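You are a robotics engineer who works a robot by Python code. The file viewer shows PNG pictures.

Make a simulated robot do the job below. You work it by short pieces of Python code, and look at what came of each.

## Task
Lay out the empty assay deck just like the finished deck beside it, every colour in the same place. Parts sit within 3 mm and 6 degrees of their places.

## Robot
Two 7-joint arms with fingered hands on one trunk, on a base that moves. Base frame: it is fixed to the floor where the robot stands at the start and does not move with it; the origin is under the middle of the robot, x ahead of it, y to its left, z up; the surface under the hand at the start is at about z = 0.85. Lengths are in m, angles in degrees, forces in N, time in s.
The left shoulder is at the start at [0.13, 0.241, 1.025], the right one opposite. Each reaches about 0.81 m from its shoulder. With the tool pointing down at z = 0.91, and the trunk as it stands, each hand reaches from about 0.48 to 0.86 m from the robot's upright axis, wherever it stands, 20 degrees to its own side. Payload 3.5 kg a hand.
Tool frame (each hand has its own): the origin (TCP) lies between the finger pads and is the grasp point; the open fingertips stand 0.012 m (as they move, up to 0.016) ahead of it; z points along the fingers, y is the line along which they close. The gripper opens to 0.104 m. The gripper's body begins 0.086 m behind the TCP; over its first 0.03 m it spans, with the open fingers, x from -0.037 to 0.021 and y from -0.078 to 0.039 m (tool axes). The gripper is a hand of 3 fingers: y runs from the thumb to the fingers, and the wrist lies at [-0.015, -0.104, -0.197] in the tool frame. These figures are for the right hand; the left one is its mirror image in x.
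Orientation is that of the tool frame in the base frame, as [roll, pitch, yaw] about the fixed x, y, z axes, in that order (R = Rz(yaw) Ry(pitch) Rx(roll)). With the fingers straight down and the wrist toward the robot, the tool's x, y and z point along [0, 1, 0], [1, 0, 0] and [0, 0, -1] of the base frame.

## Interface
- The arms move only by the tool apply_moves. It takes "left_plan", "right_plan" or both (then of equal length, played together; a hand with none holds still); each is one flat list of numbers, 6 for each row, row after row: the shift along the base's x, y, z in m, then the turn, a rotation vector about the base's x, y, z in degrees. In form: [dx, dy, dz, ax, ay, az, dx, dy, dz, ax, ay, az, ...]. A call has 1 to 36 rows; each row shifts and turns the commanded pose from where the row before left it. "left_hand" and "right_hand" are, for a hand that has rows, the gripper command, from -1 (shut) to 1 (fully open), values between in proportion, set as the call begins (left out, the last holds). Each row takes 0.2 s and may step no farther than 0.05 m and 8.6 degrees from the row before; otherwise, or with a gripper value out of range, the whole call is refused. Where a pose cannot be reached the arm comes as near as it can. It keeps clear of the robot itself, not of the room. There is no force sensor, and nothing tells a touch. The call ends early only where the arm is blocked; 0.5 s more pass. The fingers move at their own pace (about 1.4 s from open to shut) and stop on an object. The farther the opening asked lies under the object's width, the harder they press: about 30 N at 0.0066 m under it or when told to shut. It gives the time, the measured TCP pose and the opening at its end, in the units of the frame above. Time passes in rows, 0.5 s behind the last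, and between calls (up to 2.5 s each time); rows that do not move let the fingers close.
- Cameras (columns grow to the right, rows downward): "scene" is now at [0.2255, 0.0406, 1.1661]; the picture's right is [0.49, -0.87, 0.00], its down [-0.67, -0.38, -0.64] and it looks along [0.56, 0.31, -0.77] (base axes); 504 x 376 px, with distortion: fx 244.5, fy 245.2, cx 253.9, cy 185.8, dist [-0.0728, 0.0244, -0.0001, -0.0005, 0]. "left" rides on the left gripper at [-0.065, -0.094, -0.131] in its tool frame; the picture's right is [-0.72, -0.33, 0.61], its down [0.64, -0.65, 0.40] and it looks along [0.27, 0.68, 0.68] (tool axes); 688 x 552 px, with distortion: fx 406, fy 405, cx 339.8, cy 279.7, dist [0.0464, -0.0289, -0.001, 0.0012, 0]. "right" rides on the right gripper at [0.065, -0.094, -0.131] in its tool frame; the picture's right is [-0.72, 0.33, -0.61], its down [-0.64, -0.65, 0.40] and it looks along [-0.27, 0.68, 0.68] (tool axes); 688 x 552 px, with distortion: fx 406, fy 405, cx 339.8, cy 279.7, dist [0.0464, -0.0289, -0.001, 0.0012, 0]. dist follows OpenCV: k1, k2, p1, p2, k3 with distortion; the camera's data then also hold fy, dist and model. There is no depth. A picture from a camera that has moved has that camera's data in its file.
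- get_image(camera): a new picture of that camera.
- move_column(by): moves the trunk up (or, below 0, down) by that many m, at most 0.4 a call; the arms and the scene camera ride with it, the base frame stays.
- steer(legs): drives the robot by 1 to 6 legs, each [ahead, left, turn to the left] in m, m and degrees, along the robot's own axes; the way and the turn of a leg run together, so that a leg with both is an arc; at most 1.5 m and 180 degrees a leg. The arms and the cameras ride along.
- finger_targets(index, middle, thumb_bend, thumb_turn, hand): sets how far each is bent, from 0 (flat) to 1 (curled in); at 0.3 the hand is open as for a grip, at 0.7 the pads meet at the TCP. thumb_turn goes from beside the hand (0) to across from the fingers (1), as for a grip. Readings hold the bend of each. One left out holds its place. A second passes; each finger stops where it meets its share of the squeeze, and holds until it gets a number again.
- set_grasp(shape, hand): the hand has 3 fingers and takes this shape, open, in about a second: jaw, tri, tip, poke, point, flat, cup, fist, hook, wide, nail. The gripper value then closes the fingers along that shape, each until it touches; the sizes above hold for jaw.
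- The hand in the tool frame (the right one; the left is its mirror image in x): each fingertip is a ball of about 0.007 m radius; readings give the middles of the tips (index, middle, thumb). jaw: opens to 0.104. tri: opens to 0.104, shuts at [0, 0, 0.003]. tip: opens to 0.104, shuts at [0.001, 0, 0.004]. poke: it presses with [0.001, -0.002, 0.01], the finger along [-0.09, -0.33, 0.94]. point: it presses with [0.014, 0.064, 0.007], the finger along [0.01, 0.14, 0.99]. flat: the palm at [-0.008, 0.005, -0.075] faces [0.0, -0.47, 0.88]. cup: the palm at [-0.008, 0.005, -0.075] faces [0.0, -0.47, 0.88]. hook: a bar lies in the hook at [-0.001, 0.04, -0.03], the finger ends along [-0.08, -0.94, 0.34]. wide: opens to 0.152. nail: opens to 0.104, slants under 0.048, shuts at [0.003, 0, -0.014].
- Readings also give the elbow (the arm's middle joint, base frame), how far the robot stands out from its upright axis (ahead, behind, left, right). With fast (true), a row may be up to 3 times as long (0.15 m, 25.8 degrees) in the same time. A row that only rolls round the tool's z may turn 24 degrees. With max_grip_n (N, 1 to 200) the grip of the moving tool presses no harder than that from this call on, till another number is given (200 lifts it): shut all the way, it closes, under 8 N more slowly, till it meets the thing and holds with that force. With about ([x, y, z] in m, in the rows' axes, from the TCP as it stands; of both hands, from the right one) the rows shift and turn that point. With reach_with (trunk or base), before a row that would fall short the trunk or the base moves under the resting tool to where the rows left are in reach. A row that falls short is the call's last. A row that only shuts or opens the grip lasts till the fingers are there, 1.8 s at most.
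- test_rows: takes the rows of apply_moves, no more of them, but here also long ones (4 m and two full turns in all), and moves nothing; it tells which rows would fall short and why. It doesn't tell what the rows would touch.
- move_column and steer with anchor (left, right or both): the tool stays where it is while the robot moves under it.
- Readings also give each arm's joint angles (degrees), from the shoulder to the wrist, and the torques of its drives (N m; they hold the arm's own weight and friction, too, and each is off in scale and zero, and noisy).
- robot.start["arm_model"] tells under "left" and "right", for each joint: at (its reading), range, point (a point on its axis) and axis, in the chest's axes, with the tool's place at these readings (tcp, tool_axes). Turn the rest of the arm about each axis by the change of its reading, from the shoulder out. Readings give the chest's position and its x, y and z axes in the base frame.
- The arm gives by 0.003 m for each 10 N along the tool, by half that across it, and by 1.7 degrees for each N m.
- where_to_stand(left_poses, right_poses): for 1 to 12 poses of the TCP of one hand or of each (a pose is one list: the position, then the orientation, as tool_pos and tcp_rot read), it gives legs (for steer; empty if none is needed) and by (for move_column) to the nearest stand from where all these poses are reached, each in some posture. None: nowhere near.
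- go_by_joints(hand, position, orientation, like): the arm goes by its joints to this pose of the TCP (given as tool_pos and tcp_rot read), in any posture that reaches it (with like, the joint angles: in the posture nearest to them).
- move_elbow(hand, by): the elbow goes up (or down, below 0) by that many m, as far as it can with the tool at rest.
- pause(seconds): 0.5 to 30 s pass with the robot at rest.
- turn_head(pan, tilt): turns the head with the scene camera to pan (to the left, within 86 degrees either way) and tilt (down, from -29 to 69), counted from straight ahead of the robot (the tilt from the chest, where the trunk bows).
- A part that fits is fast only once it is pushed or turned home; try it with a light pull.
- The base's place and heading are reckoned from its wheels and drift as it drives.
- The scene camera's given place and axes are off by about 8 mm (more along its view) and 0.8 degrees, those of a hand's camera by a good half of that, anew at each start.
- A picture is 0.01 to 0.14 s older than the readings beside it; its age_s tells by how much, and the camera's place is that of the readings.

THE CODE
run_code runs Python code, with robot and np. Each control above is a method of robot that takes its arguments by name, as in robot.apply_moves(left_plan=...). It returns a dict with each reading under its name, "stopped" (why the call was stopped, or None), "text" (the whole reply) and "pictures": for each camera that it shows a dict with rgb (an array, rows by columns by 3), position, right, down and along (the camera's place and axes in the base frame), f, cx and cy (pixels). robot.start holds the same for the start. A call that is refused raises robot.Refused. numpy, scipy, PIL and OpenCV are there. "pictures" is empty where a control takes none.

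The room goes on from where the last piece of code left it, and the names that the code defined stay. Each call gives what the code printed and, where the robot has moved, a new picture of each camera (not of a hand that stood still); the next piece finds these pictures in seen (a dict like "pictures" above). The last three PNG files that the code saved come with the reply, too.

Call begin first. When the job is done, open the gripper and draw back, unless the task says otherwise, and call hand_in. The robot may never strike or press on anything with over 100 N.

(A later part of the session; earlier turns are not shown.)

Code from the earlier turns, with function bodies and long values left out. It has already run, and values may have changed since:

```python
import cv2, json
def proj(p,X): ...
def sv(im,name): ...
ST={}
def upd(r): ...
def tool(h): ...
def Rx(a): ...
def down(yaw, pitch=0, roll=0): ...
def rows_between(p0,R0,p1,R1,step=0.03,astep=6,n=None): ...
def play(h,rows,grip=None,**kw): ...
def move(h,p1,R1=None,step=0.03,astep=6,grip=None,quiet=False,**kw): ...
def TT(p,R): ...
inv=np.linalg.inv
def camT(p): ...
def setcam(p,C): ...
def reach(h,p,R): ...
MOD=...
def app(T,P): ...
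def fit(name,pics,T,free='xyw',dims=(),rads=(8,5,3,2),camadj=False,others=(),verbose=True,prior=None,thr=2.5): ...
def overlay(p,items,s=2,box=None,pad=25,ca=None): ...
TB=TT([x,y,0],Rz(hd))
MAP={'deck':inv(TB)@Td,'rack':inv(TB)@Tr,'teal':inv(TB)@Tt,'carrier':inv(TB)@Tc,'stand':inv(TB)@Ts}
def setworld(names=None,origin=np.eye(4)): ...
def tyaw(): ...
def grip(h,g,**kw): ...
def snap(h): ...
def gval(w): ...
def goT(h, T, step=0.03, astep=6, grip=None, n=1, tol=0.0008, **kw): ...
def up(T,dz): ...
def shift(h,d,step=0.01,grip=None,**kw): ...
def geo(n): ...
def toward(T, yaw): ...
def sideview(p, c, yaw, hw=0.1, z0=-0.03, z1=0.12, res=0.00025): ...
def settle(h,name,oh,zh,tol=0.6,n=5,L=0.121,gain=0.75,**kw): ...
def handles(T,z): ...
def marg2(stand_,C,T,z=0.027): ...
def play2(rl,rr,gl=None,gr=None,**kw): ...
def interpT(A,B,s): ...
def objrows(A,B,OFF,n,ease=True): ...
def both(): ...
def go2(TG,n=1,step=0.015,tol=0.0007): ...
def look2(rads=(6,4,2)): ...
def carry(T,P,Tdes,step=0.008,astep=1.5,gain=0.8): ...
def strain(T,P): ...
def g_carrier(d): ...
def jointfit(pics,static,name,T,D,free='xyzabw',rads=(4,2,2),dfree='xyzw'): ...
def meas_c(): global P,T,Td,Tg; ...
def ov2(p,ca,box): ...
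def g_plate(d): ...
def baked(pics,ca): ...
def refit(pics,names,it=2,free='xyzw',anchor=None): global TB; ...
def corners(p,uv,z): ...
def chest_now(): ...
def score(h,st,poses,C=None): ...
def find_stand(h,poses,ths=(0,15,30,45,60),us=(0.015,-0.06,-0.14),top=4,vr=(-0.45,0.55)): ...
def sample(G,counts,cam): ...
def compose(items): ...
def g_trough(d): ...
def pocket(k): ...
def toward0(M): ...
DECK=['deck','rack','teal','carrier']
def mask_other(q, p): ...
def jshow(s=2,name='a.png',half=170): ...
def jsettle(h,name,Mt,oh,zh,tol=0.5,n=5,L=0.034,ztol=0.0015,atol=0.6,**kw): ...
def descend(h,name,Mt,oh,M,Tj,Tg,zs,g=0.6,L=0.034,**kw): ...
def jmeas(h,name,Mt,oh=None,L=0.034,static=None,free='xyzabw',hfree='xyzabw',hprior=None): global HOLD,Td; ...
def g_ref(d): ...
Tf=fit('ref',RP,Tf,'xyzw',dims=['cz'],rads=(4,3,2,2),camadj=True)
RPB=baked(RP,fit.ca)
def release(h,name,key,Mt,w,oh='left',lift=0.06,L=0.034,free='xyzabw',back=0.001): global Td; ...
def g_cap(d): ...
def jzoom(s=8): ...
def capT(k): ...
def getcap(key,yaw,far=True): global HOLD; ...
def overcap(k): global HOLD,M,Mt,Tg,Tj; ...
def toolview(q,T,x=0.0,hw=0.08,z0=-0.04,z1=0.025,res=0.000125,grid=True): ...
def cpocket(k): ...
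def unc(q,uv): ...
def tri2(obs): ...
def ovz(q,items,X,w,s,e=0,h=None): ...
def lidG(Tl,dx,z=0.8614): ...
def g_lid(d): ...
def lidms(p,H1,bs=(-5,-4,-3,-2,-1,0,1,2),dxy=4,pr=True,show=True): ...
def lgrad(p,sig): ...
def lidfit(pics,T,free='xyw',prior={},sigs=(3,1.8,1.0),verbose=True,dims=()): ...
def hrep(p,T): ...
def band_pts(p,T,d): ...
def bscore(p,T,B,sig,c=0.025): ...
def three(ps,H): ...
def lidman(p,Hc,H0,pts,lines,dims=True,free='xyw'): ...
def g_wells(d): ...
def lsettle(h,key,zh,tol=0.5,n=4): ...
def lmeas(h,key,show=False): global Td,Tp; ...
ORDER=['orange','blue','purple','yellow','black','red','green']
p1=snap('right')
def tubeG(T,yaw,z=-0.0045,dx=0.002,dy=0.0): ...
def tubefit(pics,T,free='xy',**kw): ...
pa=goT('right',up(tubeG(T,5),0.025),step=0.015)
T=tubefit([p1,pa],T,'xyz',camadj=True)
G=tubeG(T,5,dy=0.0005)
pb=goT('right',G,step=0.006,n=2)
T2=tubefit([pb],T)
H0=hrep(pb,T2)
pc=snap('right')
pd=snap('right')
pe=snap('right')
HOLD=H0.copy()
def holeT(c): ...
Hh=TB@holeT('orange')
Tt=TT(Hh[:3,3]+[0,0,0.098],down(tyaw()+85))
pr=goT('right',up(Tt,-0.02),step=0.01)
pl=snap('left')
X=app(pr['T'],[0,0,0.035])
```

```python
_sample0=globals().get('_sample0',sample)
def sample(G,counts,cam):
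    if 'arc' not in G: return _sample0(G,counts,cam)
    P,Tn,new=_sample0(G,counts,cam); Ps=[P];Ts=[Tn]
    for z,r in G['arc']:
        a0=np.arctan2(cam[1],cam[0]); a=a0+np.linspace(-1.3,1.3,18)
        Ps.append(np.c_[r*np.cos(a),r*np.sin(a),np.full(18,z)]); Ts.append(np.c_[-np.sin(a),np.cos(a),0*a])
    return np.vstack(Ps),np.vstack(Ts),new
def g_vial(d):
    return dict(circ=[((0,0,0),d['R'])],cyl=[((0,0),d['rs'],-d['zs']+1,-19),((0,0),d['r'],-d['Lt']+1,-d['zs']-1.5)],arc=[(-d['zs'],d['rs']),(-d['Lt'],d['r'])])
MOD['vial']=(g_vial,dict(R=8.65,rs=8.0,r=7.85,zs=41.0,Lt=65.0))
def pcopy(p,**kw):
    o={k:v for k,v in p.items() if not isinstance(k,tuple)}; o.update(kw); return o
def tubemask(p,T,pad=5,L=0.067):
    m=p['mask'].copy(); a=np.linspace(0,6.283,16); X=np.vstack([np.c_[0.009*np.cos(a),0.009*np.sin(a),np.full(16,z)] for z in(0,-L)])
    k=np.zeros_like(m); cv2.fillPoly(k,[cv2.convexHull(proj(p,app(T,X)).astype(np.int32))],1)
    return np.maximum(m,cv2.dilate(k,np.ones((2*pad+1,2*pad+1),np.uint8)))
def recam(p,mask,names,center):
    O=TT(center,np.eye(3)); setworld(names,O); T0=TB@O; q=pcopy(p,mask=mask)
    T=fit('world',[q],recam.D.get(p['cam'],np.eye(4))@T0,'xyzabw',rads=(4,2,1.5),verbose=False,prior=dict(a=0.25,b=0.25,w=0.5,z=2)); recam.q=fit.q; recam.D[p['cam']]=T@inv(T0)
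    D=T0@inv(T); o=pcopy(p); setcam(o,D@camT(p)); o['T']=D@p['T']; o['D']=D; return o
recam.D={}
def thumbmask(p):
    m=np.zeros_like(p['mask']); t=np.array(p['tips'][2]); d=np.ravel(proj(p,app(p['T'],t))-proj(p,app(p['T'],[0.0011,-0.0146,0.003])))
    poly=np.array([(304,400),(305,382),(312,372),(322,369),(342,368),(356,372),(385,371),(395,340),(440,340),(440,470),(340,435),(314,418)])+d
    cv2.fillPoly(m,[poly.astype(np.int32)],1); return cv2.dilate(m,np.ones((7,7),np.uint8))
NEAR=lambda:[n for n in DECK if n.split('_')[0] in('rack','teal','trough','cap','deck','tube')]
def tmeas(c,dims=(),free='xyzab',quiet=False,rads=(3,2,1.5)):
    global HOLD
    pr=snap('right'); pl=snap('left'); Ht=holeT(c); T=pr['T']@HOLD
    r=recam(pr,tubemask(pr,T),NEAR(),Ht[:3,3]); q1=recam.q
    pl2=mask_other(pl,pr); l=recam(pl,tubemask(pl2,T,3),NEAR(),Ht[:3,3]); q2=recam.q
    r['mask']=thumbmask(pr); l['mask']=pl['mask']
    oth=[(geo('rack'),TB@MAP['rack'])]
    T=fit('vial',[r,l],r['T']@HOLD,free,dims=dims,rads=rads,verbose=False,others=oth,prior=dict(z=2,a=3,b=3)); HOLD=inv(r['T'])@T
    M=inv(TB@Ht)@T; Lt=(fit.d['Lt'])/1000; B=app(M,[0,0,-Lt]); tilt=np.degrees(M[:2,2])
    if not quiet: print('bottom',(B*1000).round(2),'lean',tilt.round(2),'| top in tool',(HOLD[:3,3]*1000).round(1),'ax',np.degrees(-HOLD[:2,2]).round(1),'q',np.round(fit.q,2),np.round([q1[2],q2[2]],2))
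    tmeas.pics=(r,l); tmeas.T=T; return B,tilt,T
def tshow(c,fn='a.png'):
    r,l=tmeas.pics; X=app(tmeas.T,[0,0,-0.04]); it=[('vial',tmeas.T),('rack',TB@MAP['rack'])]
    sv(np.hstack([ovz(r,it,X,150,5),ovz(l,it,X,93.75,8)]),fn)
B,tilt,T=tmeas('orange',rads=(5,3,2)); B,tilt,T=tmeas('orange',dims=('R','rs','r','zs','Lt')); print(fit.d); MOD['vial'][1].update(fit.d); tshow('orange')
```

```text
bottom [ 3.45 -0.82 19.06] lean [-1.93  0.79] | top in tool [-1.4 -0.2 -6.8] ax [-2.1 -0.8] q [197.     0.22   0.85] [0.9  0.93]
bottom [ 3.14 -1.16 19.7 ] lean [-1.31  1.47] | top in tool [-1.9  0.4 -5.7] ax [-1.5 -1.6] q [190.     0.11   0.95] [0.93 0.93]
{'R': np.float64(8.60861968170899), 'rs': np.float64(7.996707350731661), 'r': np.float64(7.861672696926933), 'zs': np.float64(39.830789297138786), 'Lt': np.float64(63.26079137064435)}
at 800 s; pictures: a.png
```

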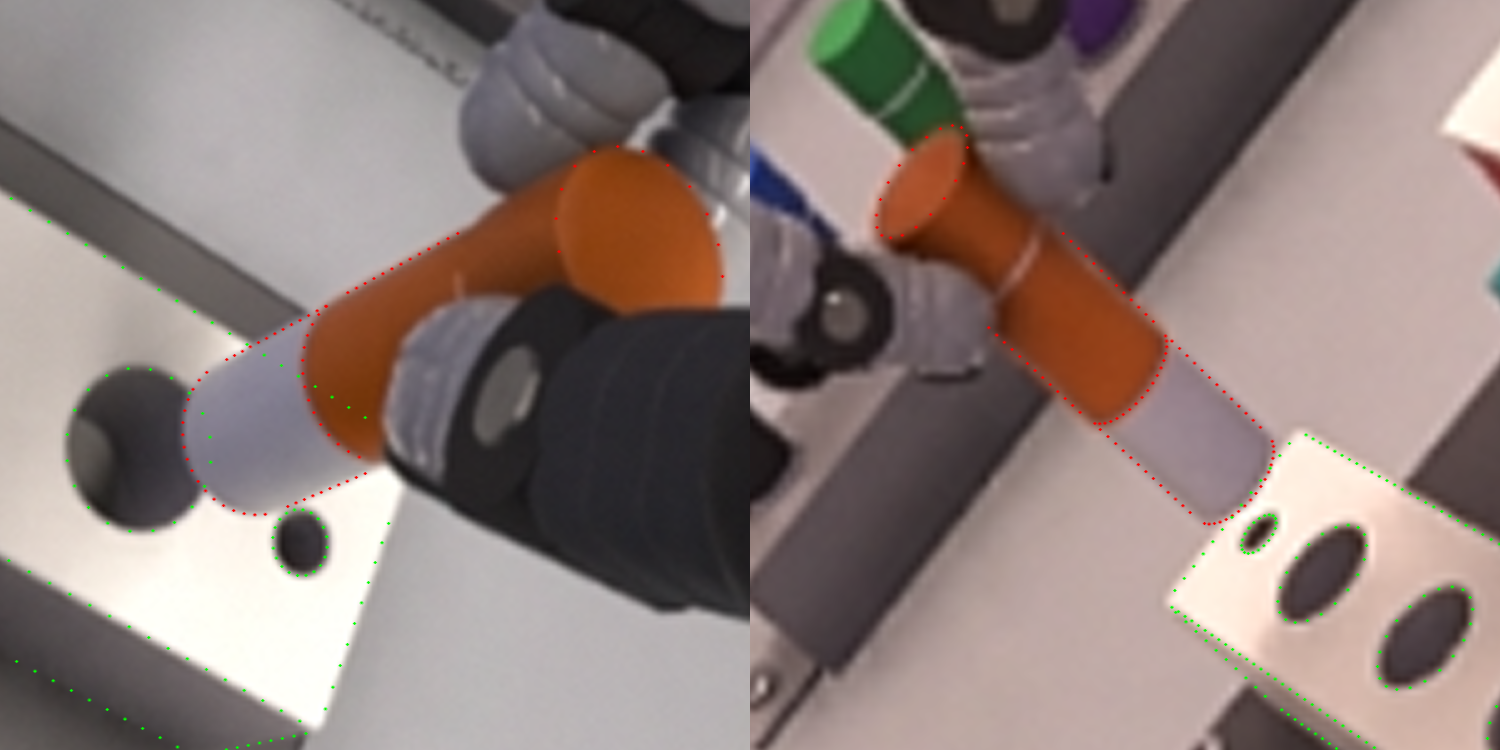

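```python
from scipy.spatial.transform import Rotation as Rot
def tcorr(c,T,zb,g=1.0,ga=1.0,step=0.005,off=(0,0)):
    Ht=TB@holeT(c); Lt=MOD['vial'][1]['Lt']/1000; B=app(T,[0,0,-Lt]); Bd=app(Ht,[off[0],off[1],zb]); d=Bd-B; d[:2]*=g
    rv=np.cross(T[:3,2],[0,0,1.])*ga; R=Rot.from_rotvec(rv).as_matrix()
    T0=T@inv(HOLD); p1=B+d+R@(T0[:3,3]-B)
    return play('right',rows_between(T0[:3,3],T0[:3,:3],p1,R@T0[:3,:3],step,3))
def tsettle(c,zb,tol=0.35,n=6,atol=1.0,ztol=0.0012,first=None):
    for k in range(n):
        B,tilt,T=first if (k==0 and first) else tmeas(c)
        if (np.linalg.norm(B[:2])*1000<tol and abs(B[2]-zb)<ztol and np.abs(tilt).max()<atol) or k==n-1: break
        big=np.linalg.norm(B-[0,0,zb])>0.003
        tcorr(c,T,zb,1 if big else 0.75,1 if np.abs(tilt).max()>0.6 else 0)
    return B,tilt,T
c='orange'
m=tsettle(c,0.008,tol=1.0,n=2,ztol=0.002)
m=tsettle(c,0.0025,first=m)
tshow(c)
```

```text
bottom [ 3.15 -1.16 19.65] lean [-1.3   1.45] | top in tool [-1.9  0.5 -5.7] ax [-1.5 -1.7] q [189.     0.12   0.95] [0.91 0.94]
bottom [ 0.59 -0.29  9.7 ] lean [-0.29  0.04] | top in tool [-1.7  0.3 -6.1] ax [-1.5 -1.8] q [190.     0.15   0.91] [0.9  0.93]
bottom [-0.4   0.4   1.69] lean [-0.42  0.32] | top in tool [-1.8  0.6 -5.8] ax [-1.7 -2. ] q [189.     0.15   0.9 ] [0.9  0.93]
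bottom [0.51 0.15 2.69] lean [-0.29  0.17] | top in tool [-1.8  0.4 -5.9] ax [-1.6 -1.9] q [190.     0.13   0.94] [0.88 0.93]
bottom [-0.23 -0.32  2.9 ] lean [-0.33  0.18] | top in tool [-1.8  0.4 -5.9] ax [-1.6 -1.9] q [190.     0.13   0.94] [0.9  0.93]
bottom [ 0.42 -0.29  1.62] lean [-0.27  0.08] | top in tool [-1.8  0.4 -5.9] ax [-1.5 -1.8] q [189.     0.14   0.94] [0.88 0.93]
bottom [0.25 0.88 2.52] lean [-0.27  0.2 ] | top in tool [-1.8  0.5 -5.9] ax [-1.5 -1.9] q [189.     0.13   0.93] [0.91 0.93]
at 804 s; pictures: scene, right, a.png
```

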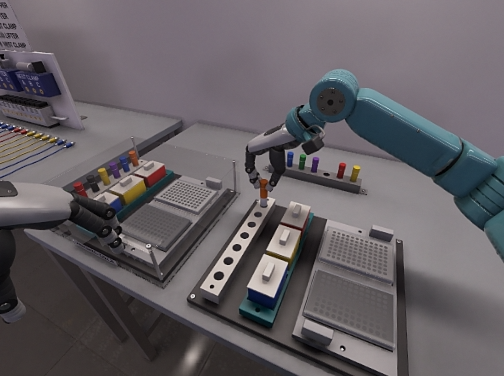

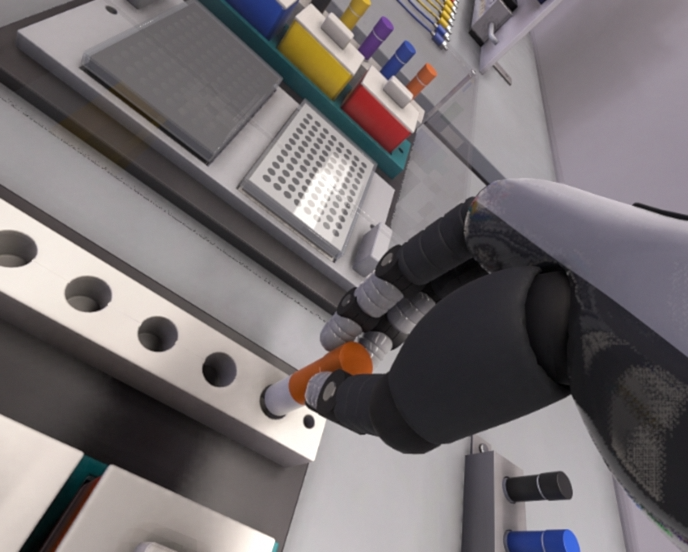

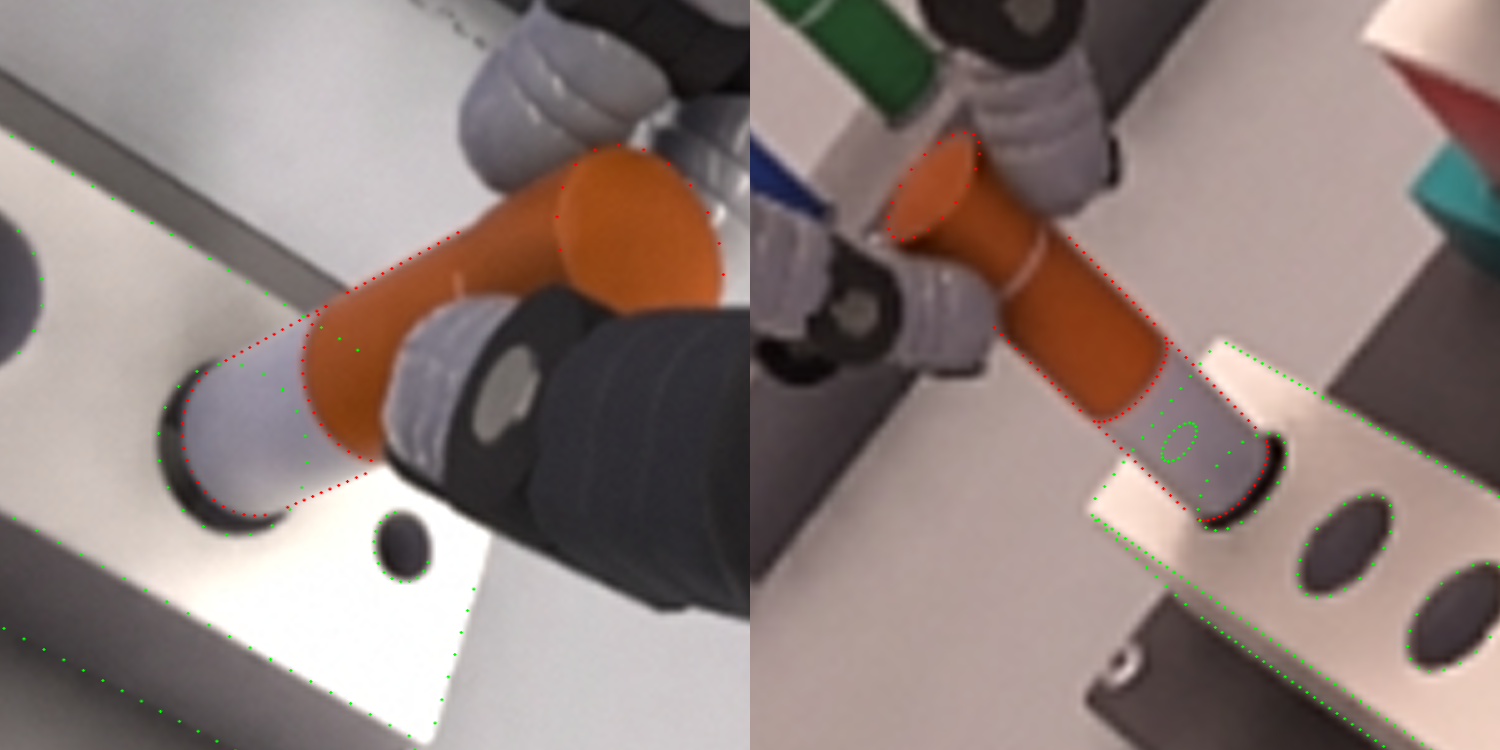

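```python
B,tilt,T=m
tcorr(c,T,-0.0025,0.7,0,step=0.0015); m=tmeas(c); print(ST['right_fingertips']); tshow(c)
```

```text
bottom [-0.5   0.47 -2.59] lean [-0.33  0.26] | top in tool [-1.8  0.5 -5.9] ax [-1.6 -1.9] q [150.     0.13   0.94] [0.9  0.93]
[[0.0058, 0.0112, 0.0035], [-0.0105, 0.0125, 0.0034], [0.0011, -0.0146, 0.003]]
at 805 s; pictures: scene, right, a.png
```

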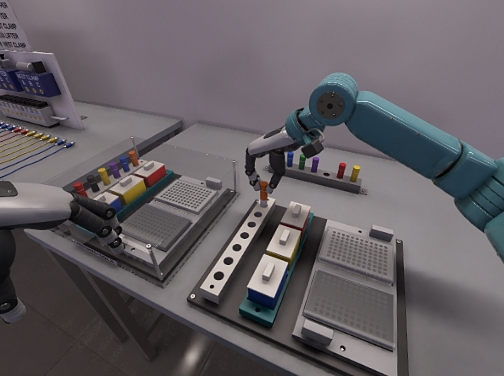

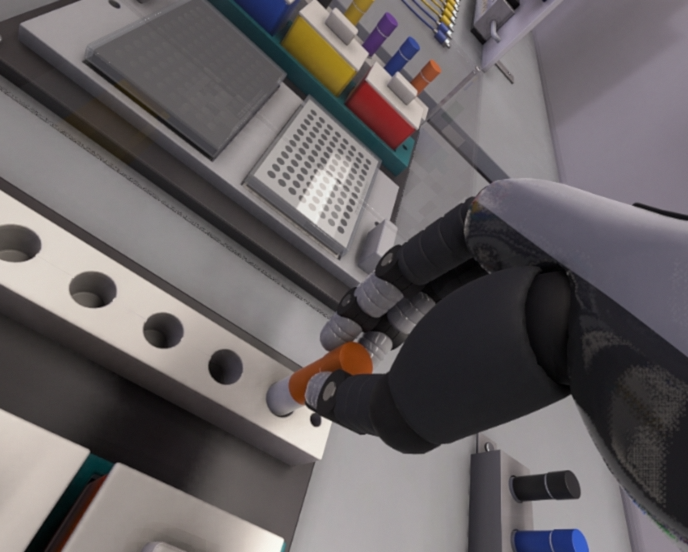

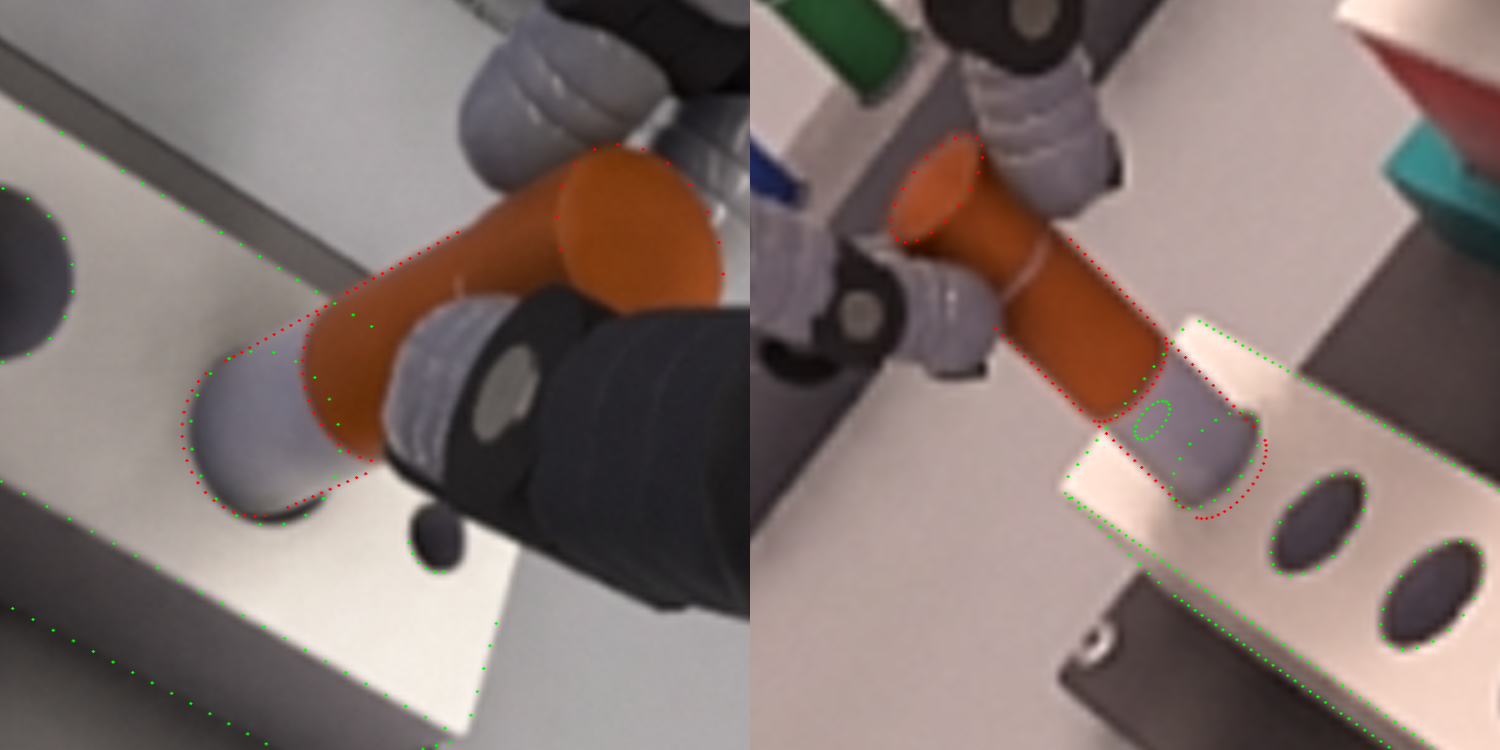

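```python
Rf=Tf@inv(MAP['deck'])
for cc_ in ORDER:
    T_=Rf@holeT(cc_)@TT([0,0,0.041],np.eye(3))
    try:
        T_=fit('tube',RPB,T_,'xyz',rads=(6,4,2,2),verbose=False); print(cc_,((inv(Rf@holeT(cc_))@T_)[:3,3]*1000).round(1),np.round(fit.q,2))
    except Exception as e: print(cc_,e)
B,tilt,T=m
tcorr(c,T,-0.012,0.7,0,step=0.003); m=tmeas(c); print(ST['right_fingertips']); tshow(c)
```

```text
orange [-0.2  0.5 42.1] [169.     0.11   0.94]
blue [-0.3  0.4 42.4] [172.     0.11   0.96]
purple [-0.4  0.4 42.6] [180.     0.15   0.95]
yellow [-0.4  0.4 42.6] [147.     0.16   0.95]
black [-0.4  0.3 43.3] [120.     0.24   0.88]
red [-0.4  0.2 44.2] [81.    0.23  0.69]
green [-0.8 -0.9 52.8] [60.    0.59  0.65]
bottom [ -0.45  -0.38 -12.3 ] lean [-0.45  0.21] | top in tool [-1.8  0.4 -5.9] ax [-1.7 -1.8] q [126.     0.12   0.92] [0.88 0.94]
[[0.0058, 0.0112, 0.0035], [-0.0105, 0.0125, 0.0034], [0.0011, -0.0146, 0.003]]
at 806 s; pictures: scene, right, a.png
```

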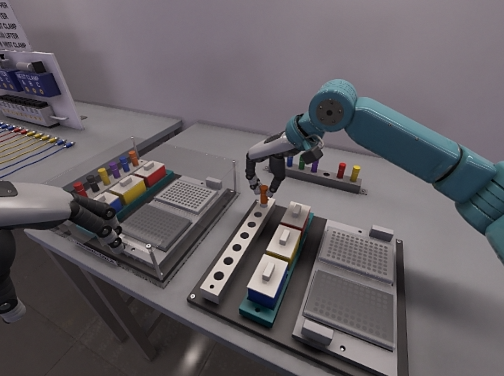

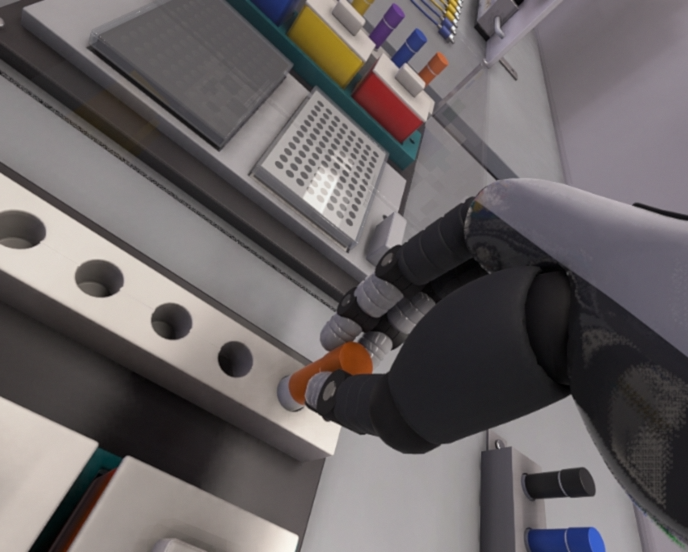

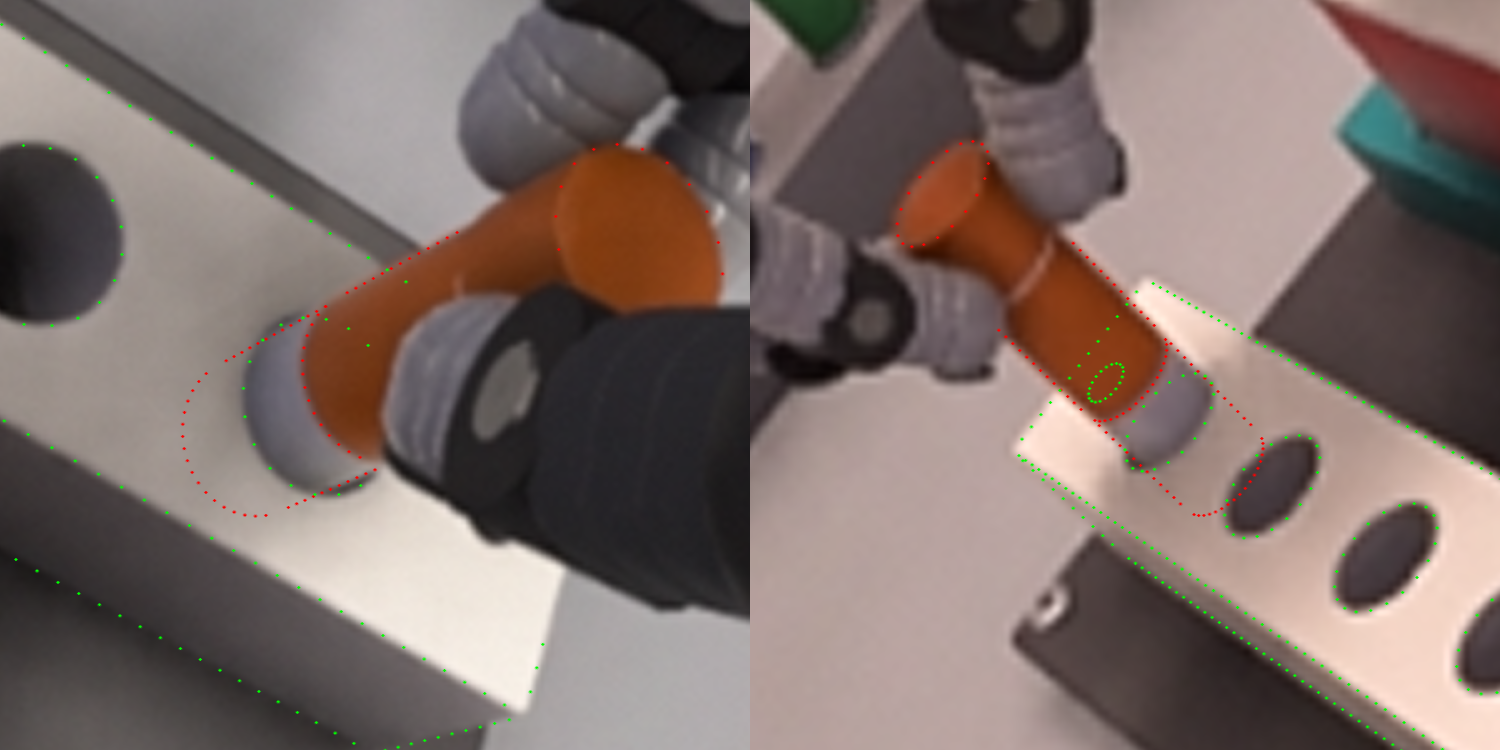

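```python
def tfinish(c,m):
    B,tilt,T=m
    tcorr(c,T,-0.0208,0.6,0,step=0.003); B,tilt,T=tmeas(c)
    grip('right',gval(0.031)); shift('right',[0,0,0.035],0.008)
    pr=snap('right'); pl=snap('left'); Ht=holeT(c); T=TB@Ht@TT([0,0,0.0424],np.eye(3))
    r=recam(pr,tubemask(pr,T),NEAR(),Ht[:3,3]); l=recam(pl,tubemask(mask_other(pl,pr),T,3),NEAR(),Ht[:3,3]); r['mask']=pr['mask']; l['mask']=mask_other(pl,pr)['mask']
    T=fit('vial',[r,l],T,'xyzab',rads=(4,2,1.5),verbose=False,others=[(geo('rack'),TB@MAP['rack'])]); M=inv(TB@Ht)@T
    print(c,'released: top',(M[:3,3]*1000).round(1),'lean',np.degrees(M[:2,2]).round(1),np.round(fit.q,2))
    tmeas.pics=(r,l); tmeas.T=T; tshow(c)
    MAP['tube_'+c]=TT((Ht@M)[:3,3],np.eye(3)); PLACED.append(c); return M
PLACED=[]
M=tfinish(c,m)
```

```text
bottom [  0.41   0.24 -20.38] lean [-0.43  0.25] | top in tool [-1.9  0.4 -5.8] ax [-1.7 -1.8] q [107.     0.1    0.96] [0.89 0.94]
orange released: top [-0.1  0.2 42.3] lean [-0.4 -0.5] [117.     0.09   0.92]
at 810 s; pictures: scene, right, a.png
```

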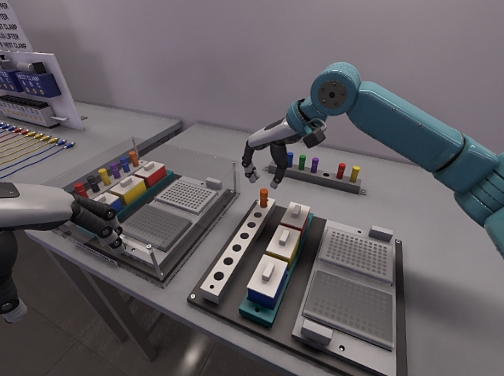

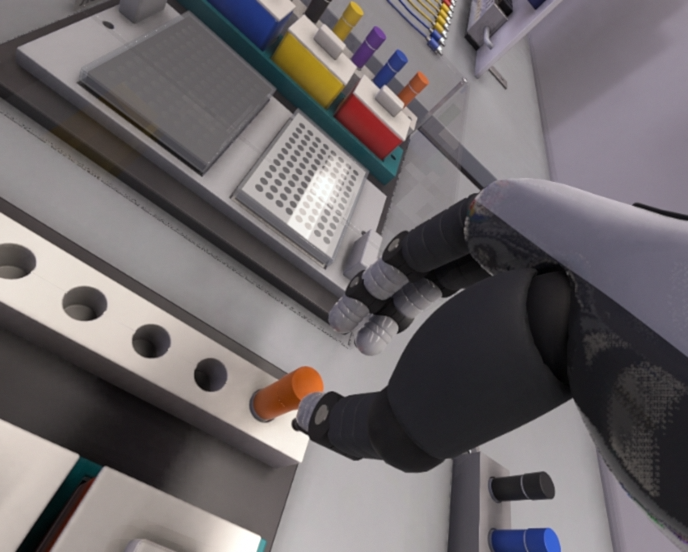

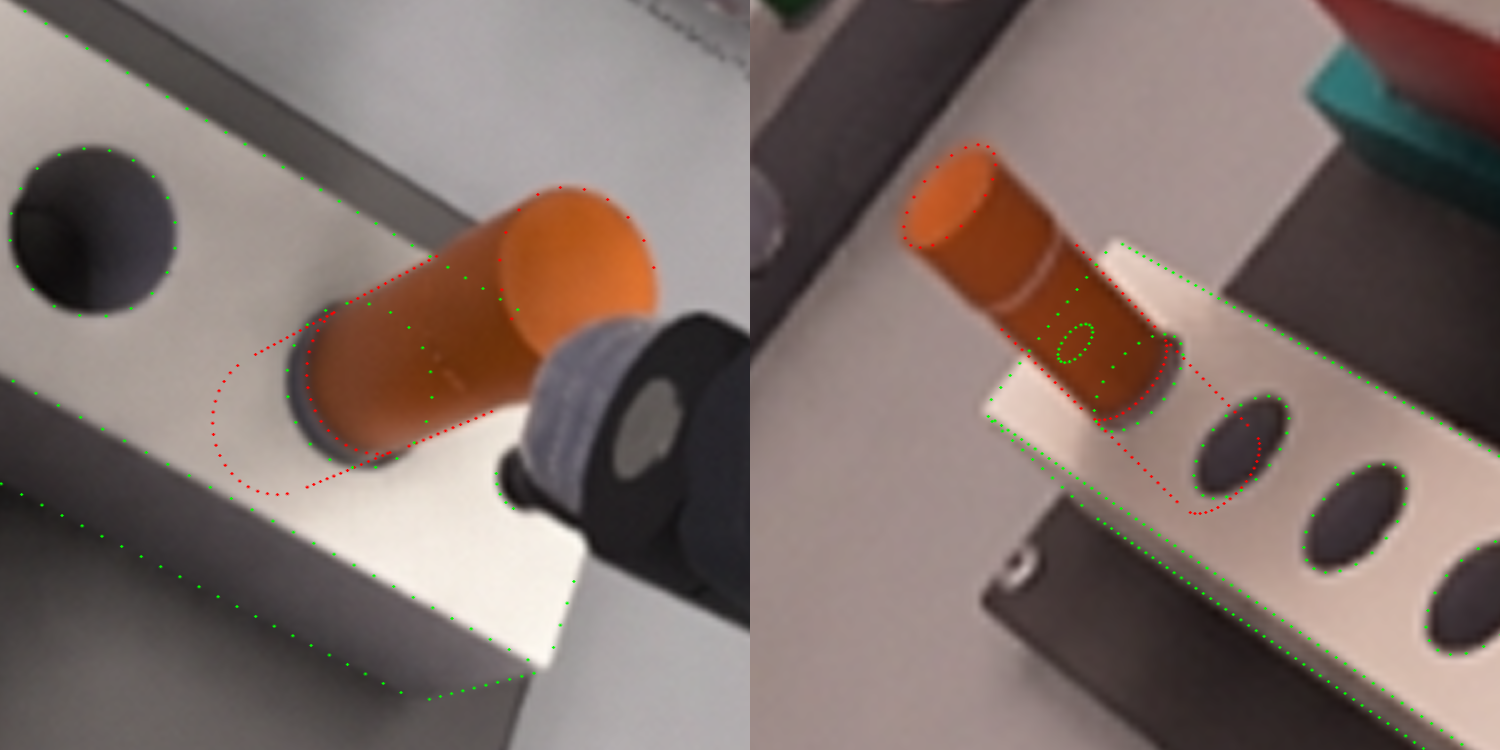

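```python
_tubemask=globals().get('_tubemask',tubemask)
def tubemask(p,T,pad=5,L=0.067):
    m=_tubemask(p,T,pad,L)
    for c_ in PLACED: m=np.maximum(m,_tubemask(p,TB@MAP['tube_'+c_],2,0.041))
    return m
ZC=1.003; HT0=HOLD.copy()
def tget(c,yaw=5):
    global HOLD
    p0,_=tool('right')
    if p0[2]<0.97: shift('right',[0,0,0.975-p0[2]],0.02)
    T=TB@MAP['tube_'+c]; Tt=up(tubeG(T,yaw),0.06); move('right',Tt[:3,3],Tt[:3,:3],step=0.03,astep=6,grip=gval(0.031))
    p1=snap('right'); T1=tubefit([p1],T,verbose=False)
    if fit.q[2]<0.7 or np.linalg.norm((T1-T)[:3,3])>0.004: print('TUBE NOT AS EXPECTED',fit.q,(T1-T)[:3,3]); sv(overlay(p1,[('tube',T1)],2),'a.png'); return False
    pa=goT('right',up(tubeG(T1,yaw),0.025),step=0.015); T1=tubefit([p1,pa],T1,camadj=True,verbose=False)
    pb=goT('right',tubeG(T1,yaw,dy=0.0005),step=0.006,n=2)
    T2=tubefit([pb],T1,verbose=False); H=inv(pb['T'])@T2; print('in tool',(H[:3,3]*1000).round(1),np.round(fit.q,2))
    if abs(H[0,3]+0.002)>0.002 or abs(H[1,3])>0.0025: print('TUBE NOT CENTRED'); sv(overlay(pb,[('tube',T2)],2),'a.png'); return False
    grip('right',-1,max_grip_n=7); upd(robot.pause(seconds=0.5)); print(ST['right_grip_width'],ST['right_fingertips'])
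    shift('right',[0,0,0.03],0.004); pd=snap('right'); q=pcopy(pd,mask=thumbmask(pd))
    H=TT([-0.002,0.0,H[2,3]-0.0008],HT0[:3,:3]); H[:3,:3]=Rx(180)
    T=fit('vial',[q],pd['T']@H,'xyzab',rads=(5,3,2),verbose=False,prior=dict(z=0.7,a=4,b=4)); HOLD=inv(pd['T'])@T
    print('held',(HOLD[:3,3]*1000).round(1),np.degrees(-HOLD[:2,2]).round(1),np.round(fit.q,2))
    sv(ovz(q,[('vial',T)],app(T,[0,0,-0.03]),170,5),'b.png')
    if fit.q[2]<0.6: return False
    MAP.pop('tube_'+c); p0,_=tool('right'); shift('right',[0,0,ZC-p0[2]],0.015); return True
def tover(c,yaw=85):
    Hh=TB@holeT(c); R=down(tyaw()+yaw); Lt=MOD['vial'][1]['Lt']/1000
    off=R@app(HOLD,[0,0,-Lt]); Tt=TT([Hh[0,3]-off[0],Hh[1,3]-off[1],ZC],R); print(reach('right',Tt[:3,3],R))
    move('right',Tt[:3,3],R,step=0.02,astep=5)
    goT('right',TT(Hh[:3,3]+[0,0,0.018]-off,R),step=0.012)
    tmeas(c,rads=(5,3,2),quiet=True); m=tsettle(c,0.008,tol=1.0,n=2,ztol=0.002)
    m=tsettle(c,0.0025,first=m,tol=0.6,n=4); tshow(c); return m
def tinsert(c,m):
    for k in range(4):
        B,tilt,T=m; z0=HOLD[2,3]; tcorr(c,T,-0.0027,0.7,0,step=0.0015); m=tmeas(c)
        if m[0][2]<-0.0012 and np.abs(m[1]).max()<2.5: break
        print('on the rim'); tcorr(c,m[2],0.0025,0.7,1,step=0.002); m=tsettle(c,0.0025,tol=0.6,n=3)
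    else: tshow(c); return None
    tcorr(c,m[2],-0.006,0.7,0,step=0.002); m=tmeas(c)
    if m[0][2]>-0.0043: print('not sinking'); tshow(c); return None
    tcorr(c,m[2],-0.014,0.7,0,step=0.003); m=tmeas(c)
    if m[0][2]>-0.012: print('not sinking'); tshow(c); return None
    return tfinish(c,m)
c='blue'
if tget(c): m=tover(c)
```

```text
right err [-3.3 -0.8 -1.6] [0.33 0.3  0.15] q [106.1, 26.5, -69.7, 45.1, 45.6, -84.8, 54.8] w 0.0296
right at [0.7804 0.6031 0.9389] err [-1.  -0.3  0.2] [-0.2  -0.13 -0.27] q [102  27 -70  47  44 -83  57] w 0.0296
right at [0.7819 0.6041 0.9136] err [-0.4  0.6 -0.1] [ 0.38  0.14 -0.24] q [101  28 -72  48  45 -80  59] w 0.0296
in tool [-2.3 -0.  -4.6] [29.    0.06  0.97]
0.01 [[0.0055, 0.0088, 0.0043], [-0.0109, 0.0122, 0.0038], [-0.0004, -0.0135, 0.0024]]
held [-3.8  0.5 -5.5] [ 1.2 -0.8] [81.    0.11  0.96]
(np.float64(0.0), 37, array([103.,  49., -65., 101.,  86., -78.,  13.]))
right err [1.5 0.9 0.9] [ 0.3   0.03 -0.25] q [97.9, 47.3, -58.3, 101.2, 82.3, -81.0, 12.6] w 0.01
right at [0.5381 0.5987 0.9661] err [-1.7  0.2  1. ] [-0.27  0.15  0.2 ] q [ 93  48 -59 103  80 -78  13] w 0.01
bottom [-1.42  1.27 20.13] lean [ 1.07 -0.58] | top in tool [-3.4 -0.  -6.4] ax [0.9 0.2] q [190.     0.16   0.96] [0.95 0.93]
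bottom [1.51 0.03 7.22] lean [-0.1  -0.05] | top in tool [-3.5 -0.1 -6.4] ax [1.  0.2] q [190.     0.18   0.94] [0.92 0.93]
bottom [-0.34  0.68  2.13] lean [-0.38  0.06] | top in tool [-3.3 -0.1 -6.5] ax [0.7 0.2] q [190.     0.18   0.92] [0.9  0.93]
bottom [-0.16  0.06  2.83] lean [-0.21 -0.03] | top in tool [-3.3 -0.2 -6.6] ax [0.9 0.3] q [189.     0.16   0.94] [0.9  0.93]
at 829 s; pictures: scene, right, b.png, a.png
```

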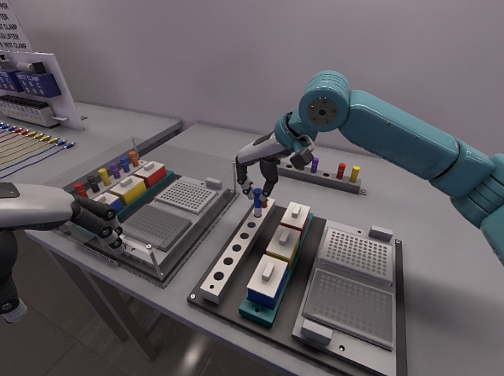

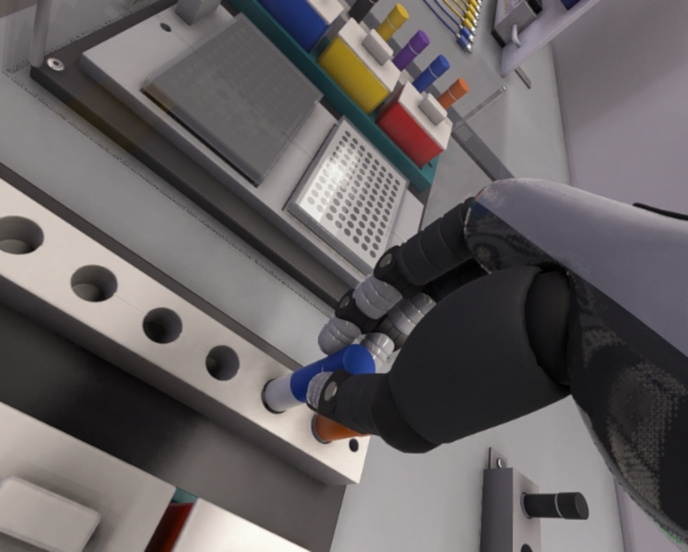

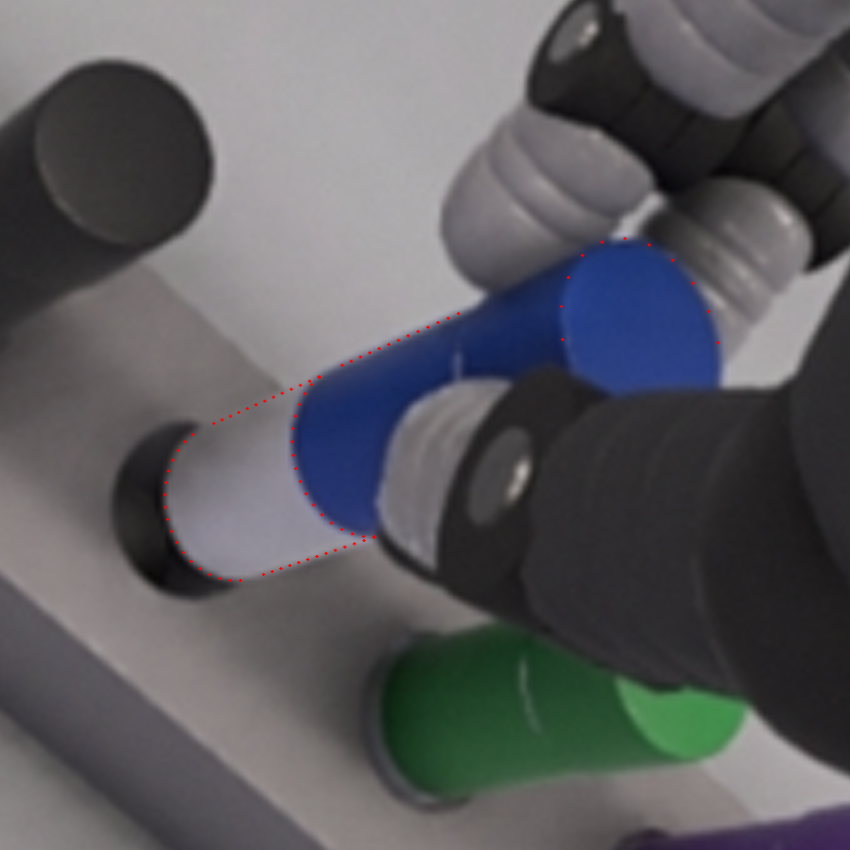

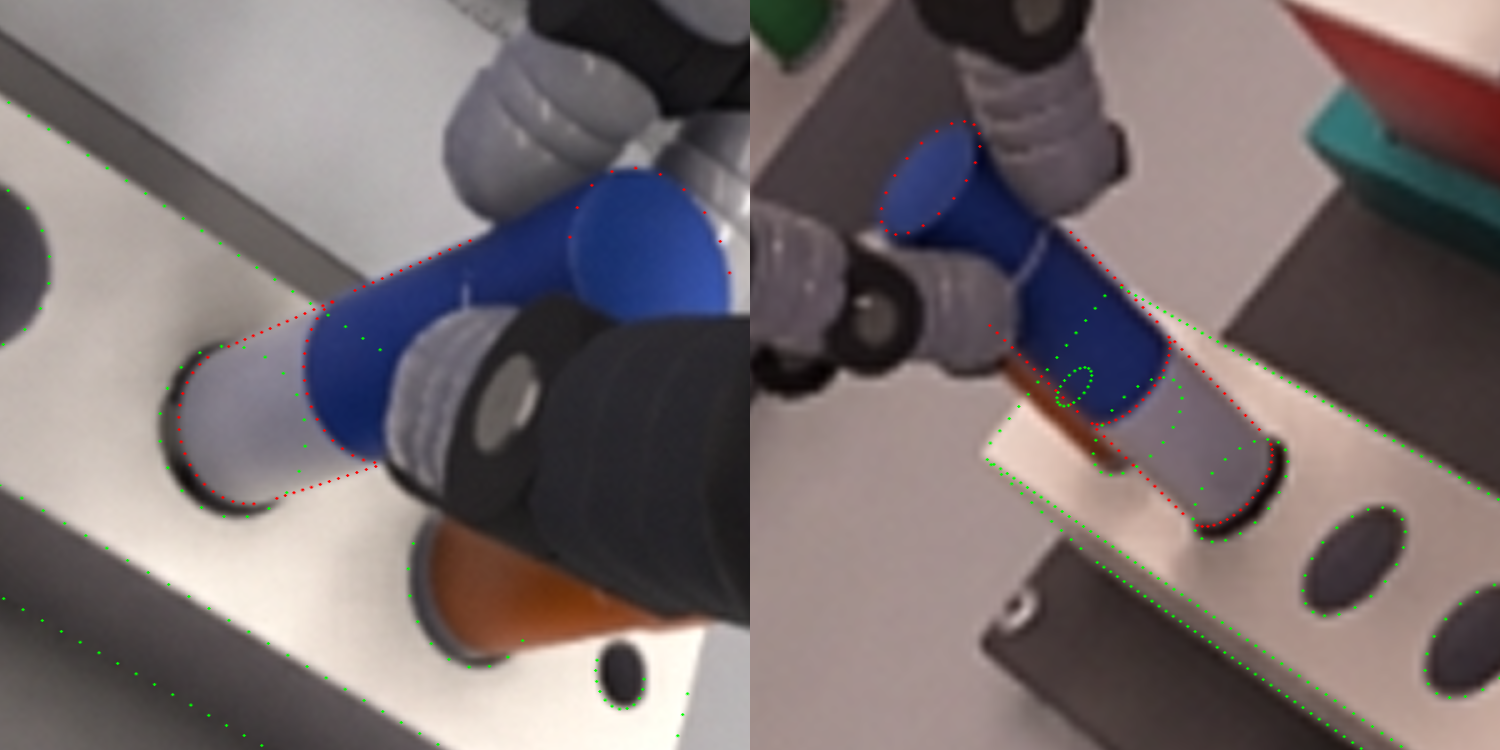

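```python
M=tinsert(c,m)
```

```text
bottom [ 0.42 -0.56 -2.43] lean [-0.92  1.05] | top in tool [-2.9  0.4 -6.3] ax [ 0.1 -0.8] q [148.     0.16   0.93] [0.94 0.93]
bottom [ 0.54 -0.56 -6.96] lean [-1.14  0.99] | top in tool [-3.1  0.1 -6.3] ax [-0.1 -0.7] q [133.     0.14   0.93] [0.93 0.93]
bottom [  0.67  -0.53 -13.13] lean [-1.38  1.18] | top in tool [-3.1  0.  -6.4] ax [-0.3 -0.8] q [117.     0.15   0.93] [0.93 0.93]
bottom [  0.81  -0.21 -20.53] lean [-1.78  2.02] | top in tool [-3.1  0.4 -6.4] ax [-0.8 -1.7] q [103.     0.1    0.97] [0.92 0.93]
blue released: top [ 0.2 -0.6 42.4] lean [-0.1 -0.5] [119.     0.08   0.92]
at 835 s; pictures: scene, right, a.png
```

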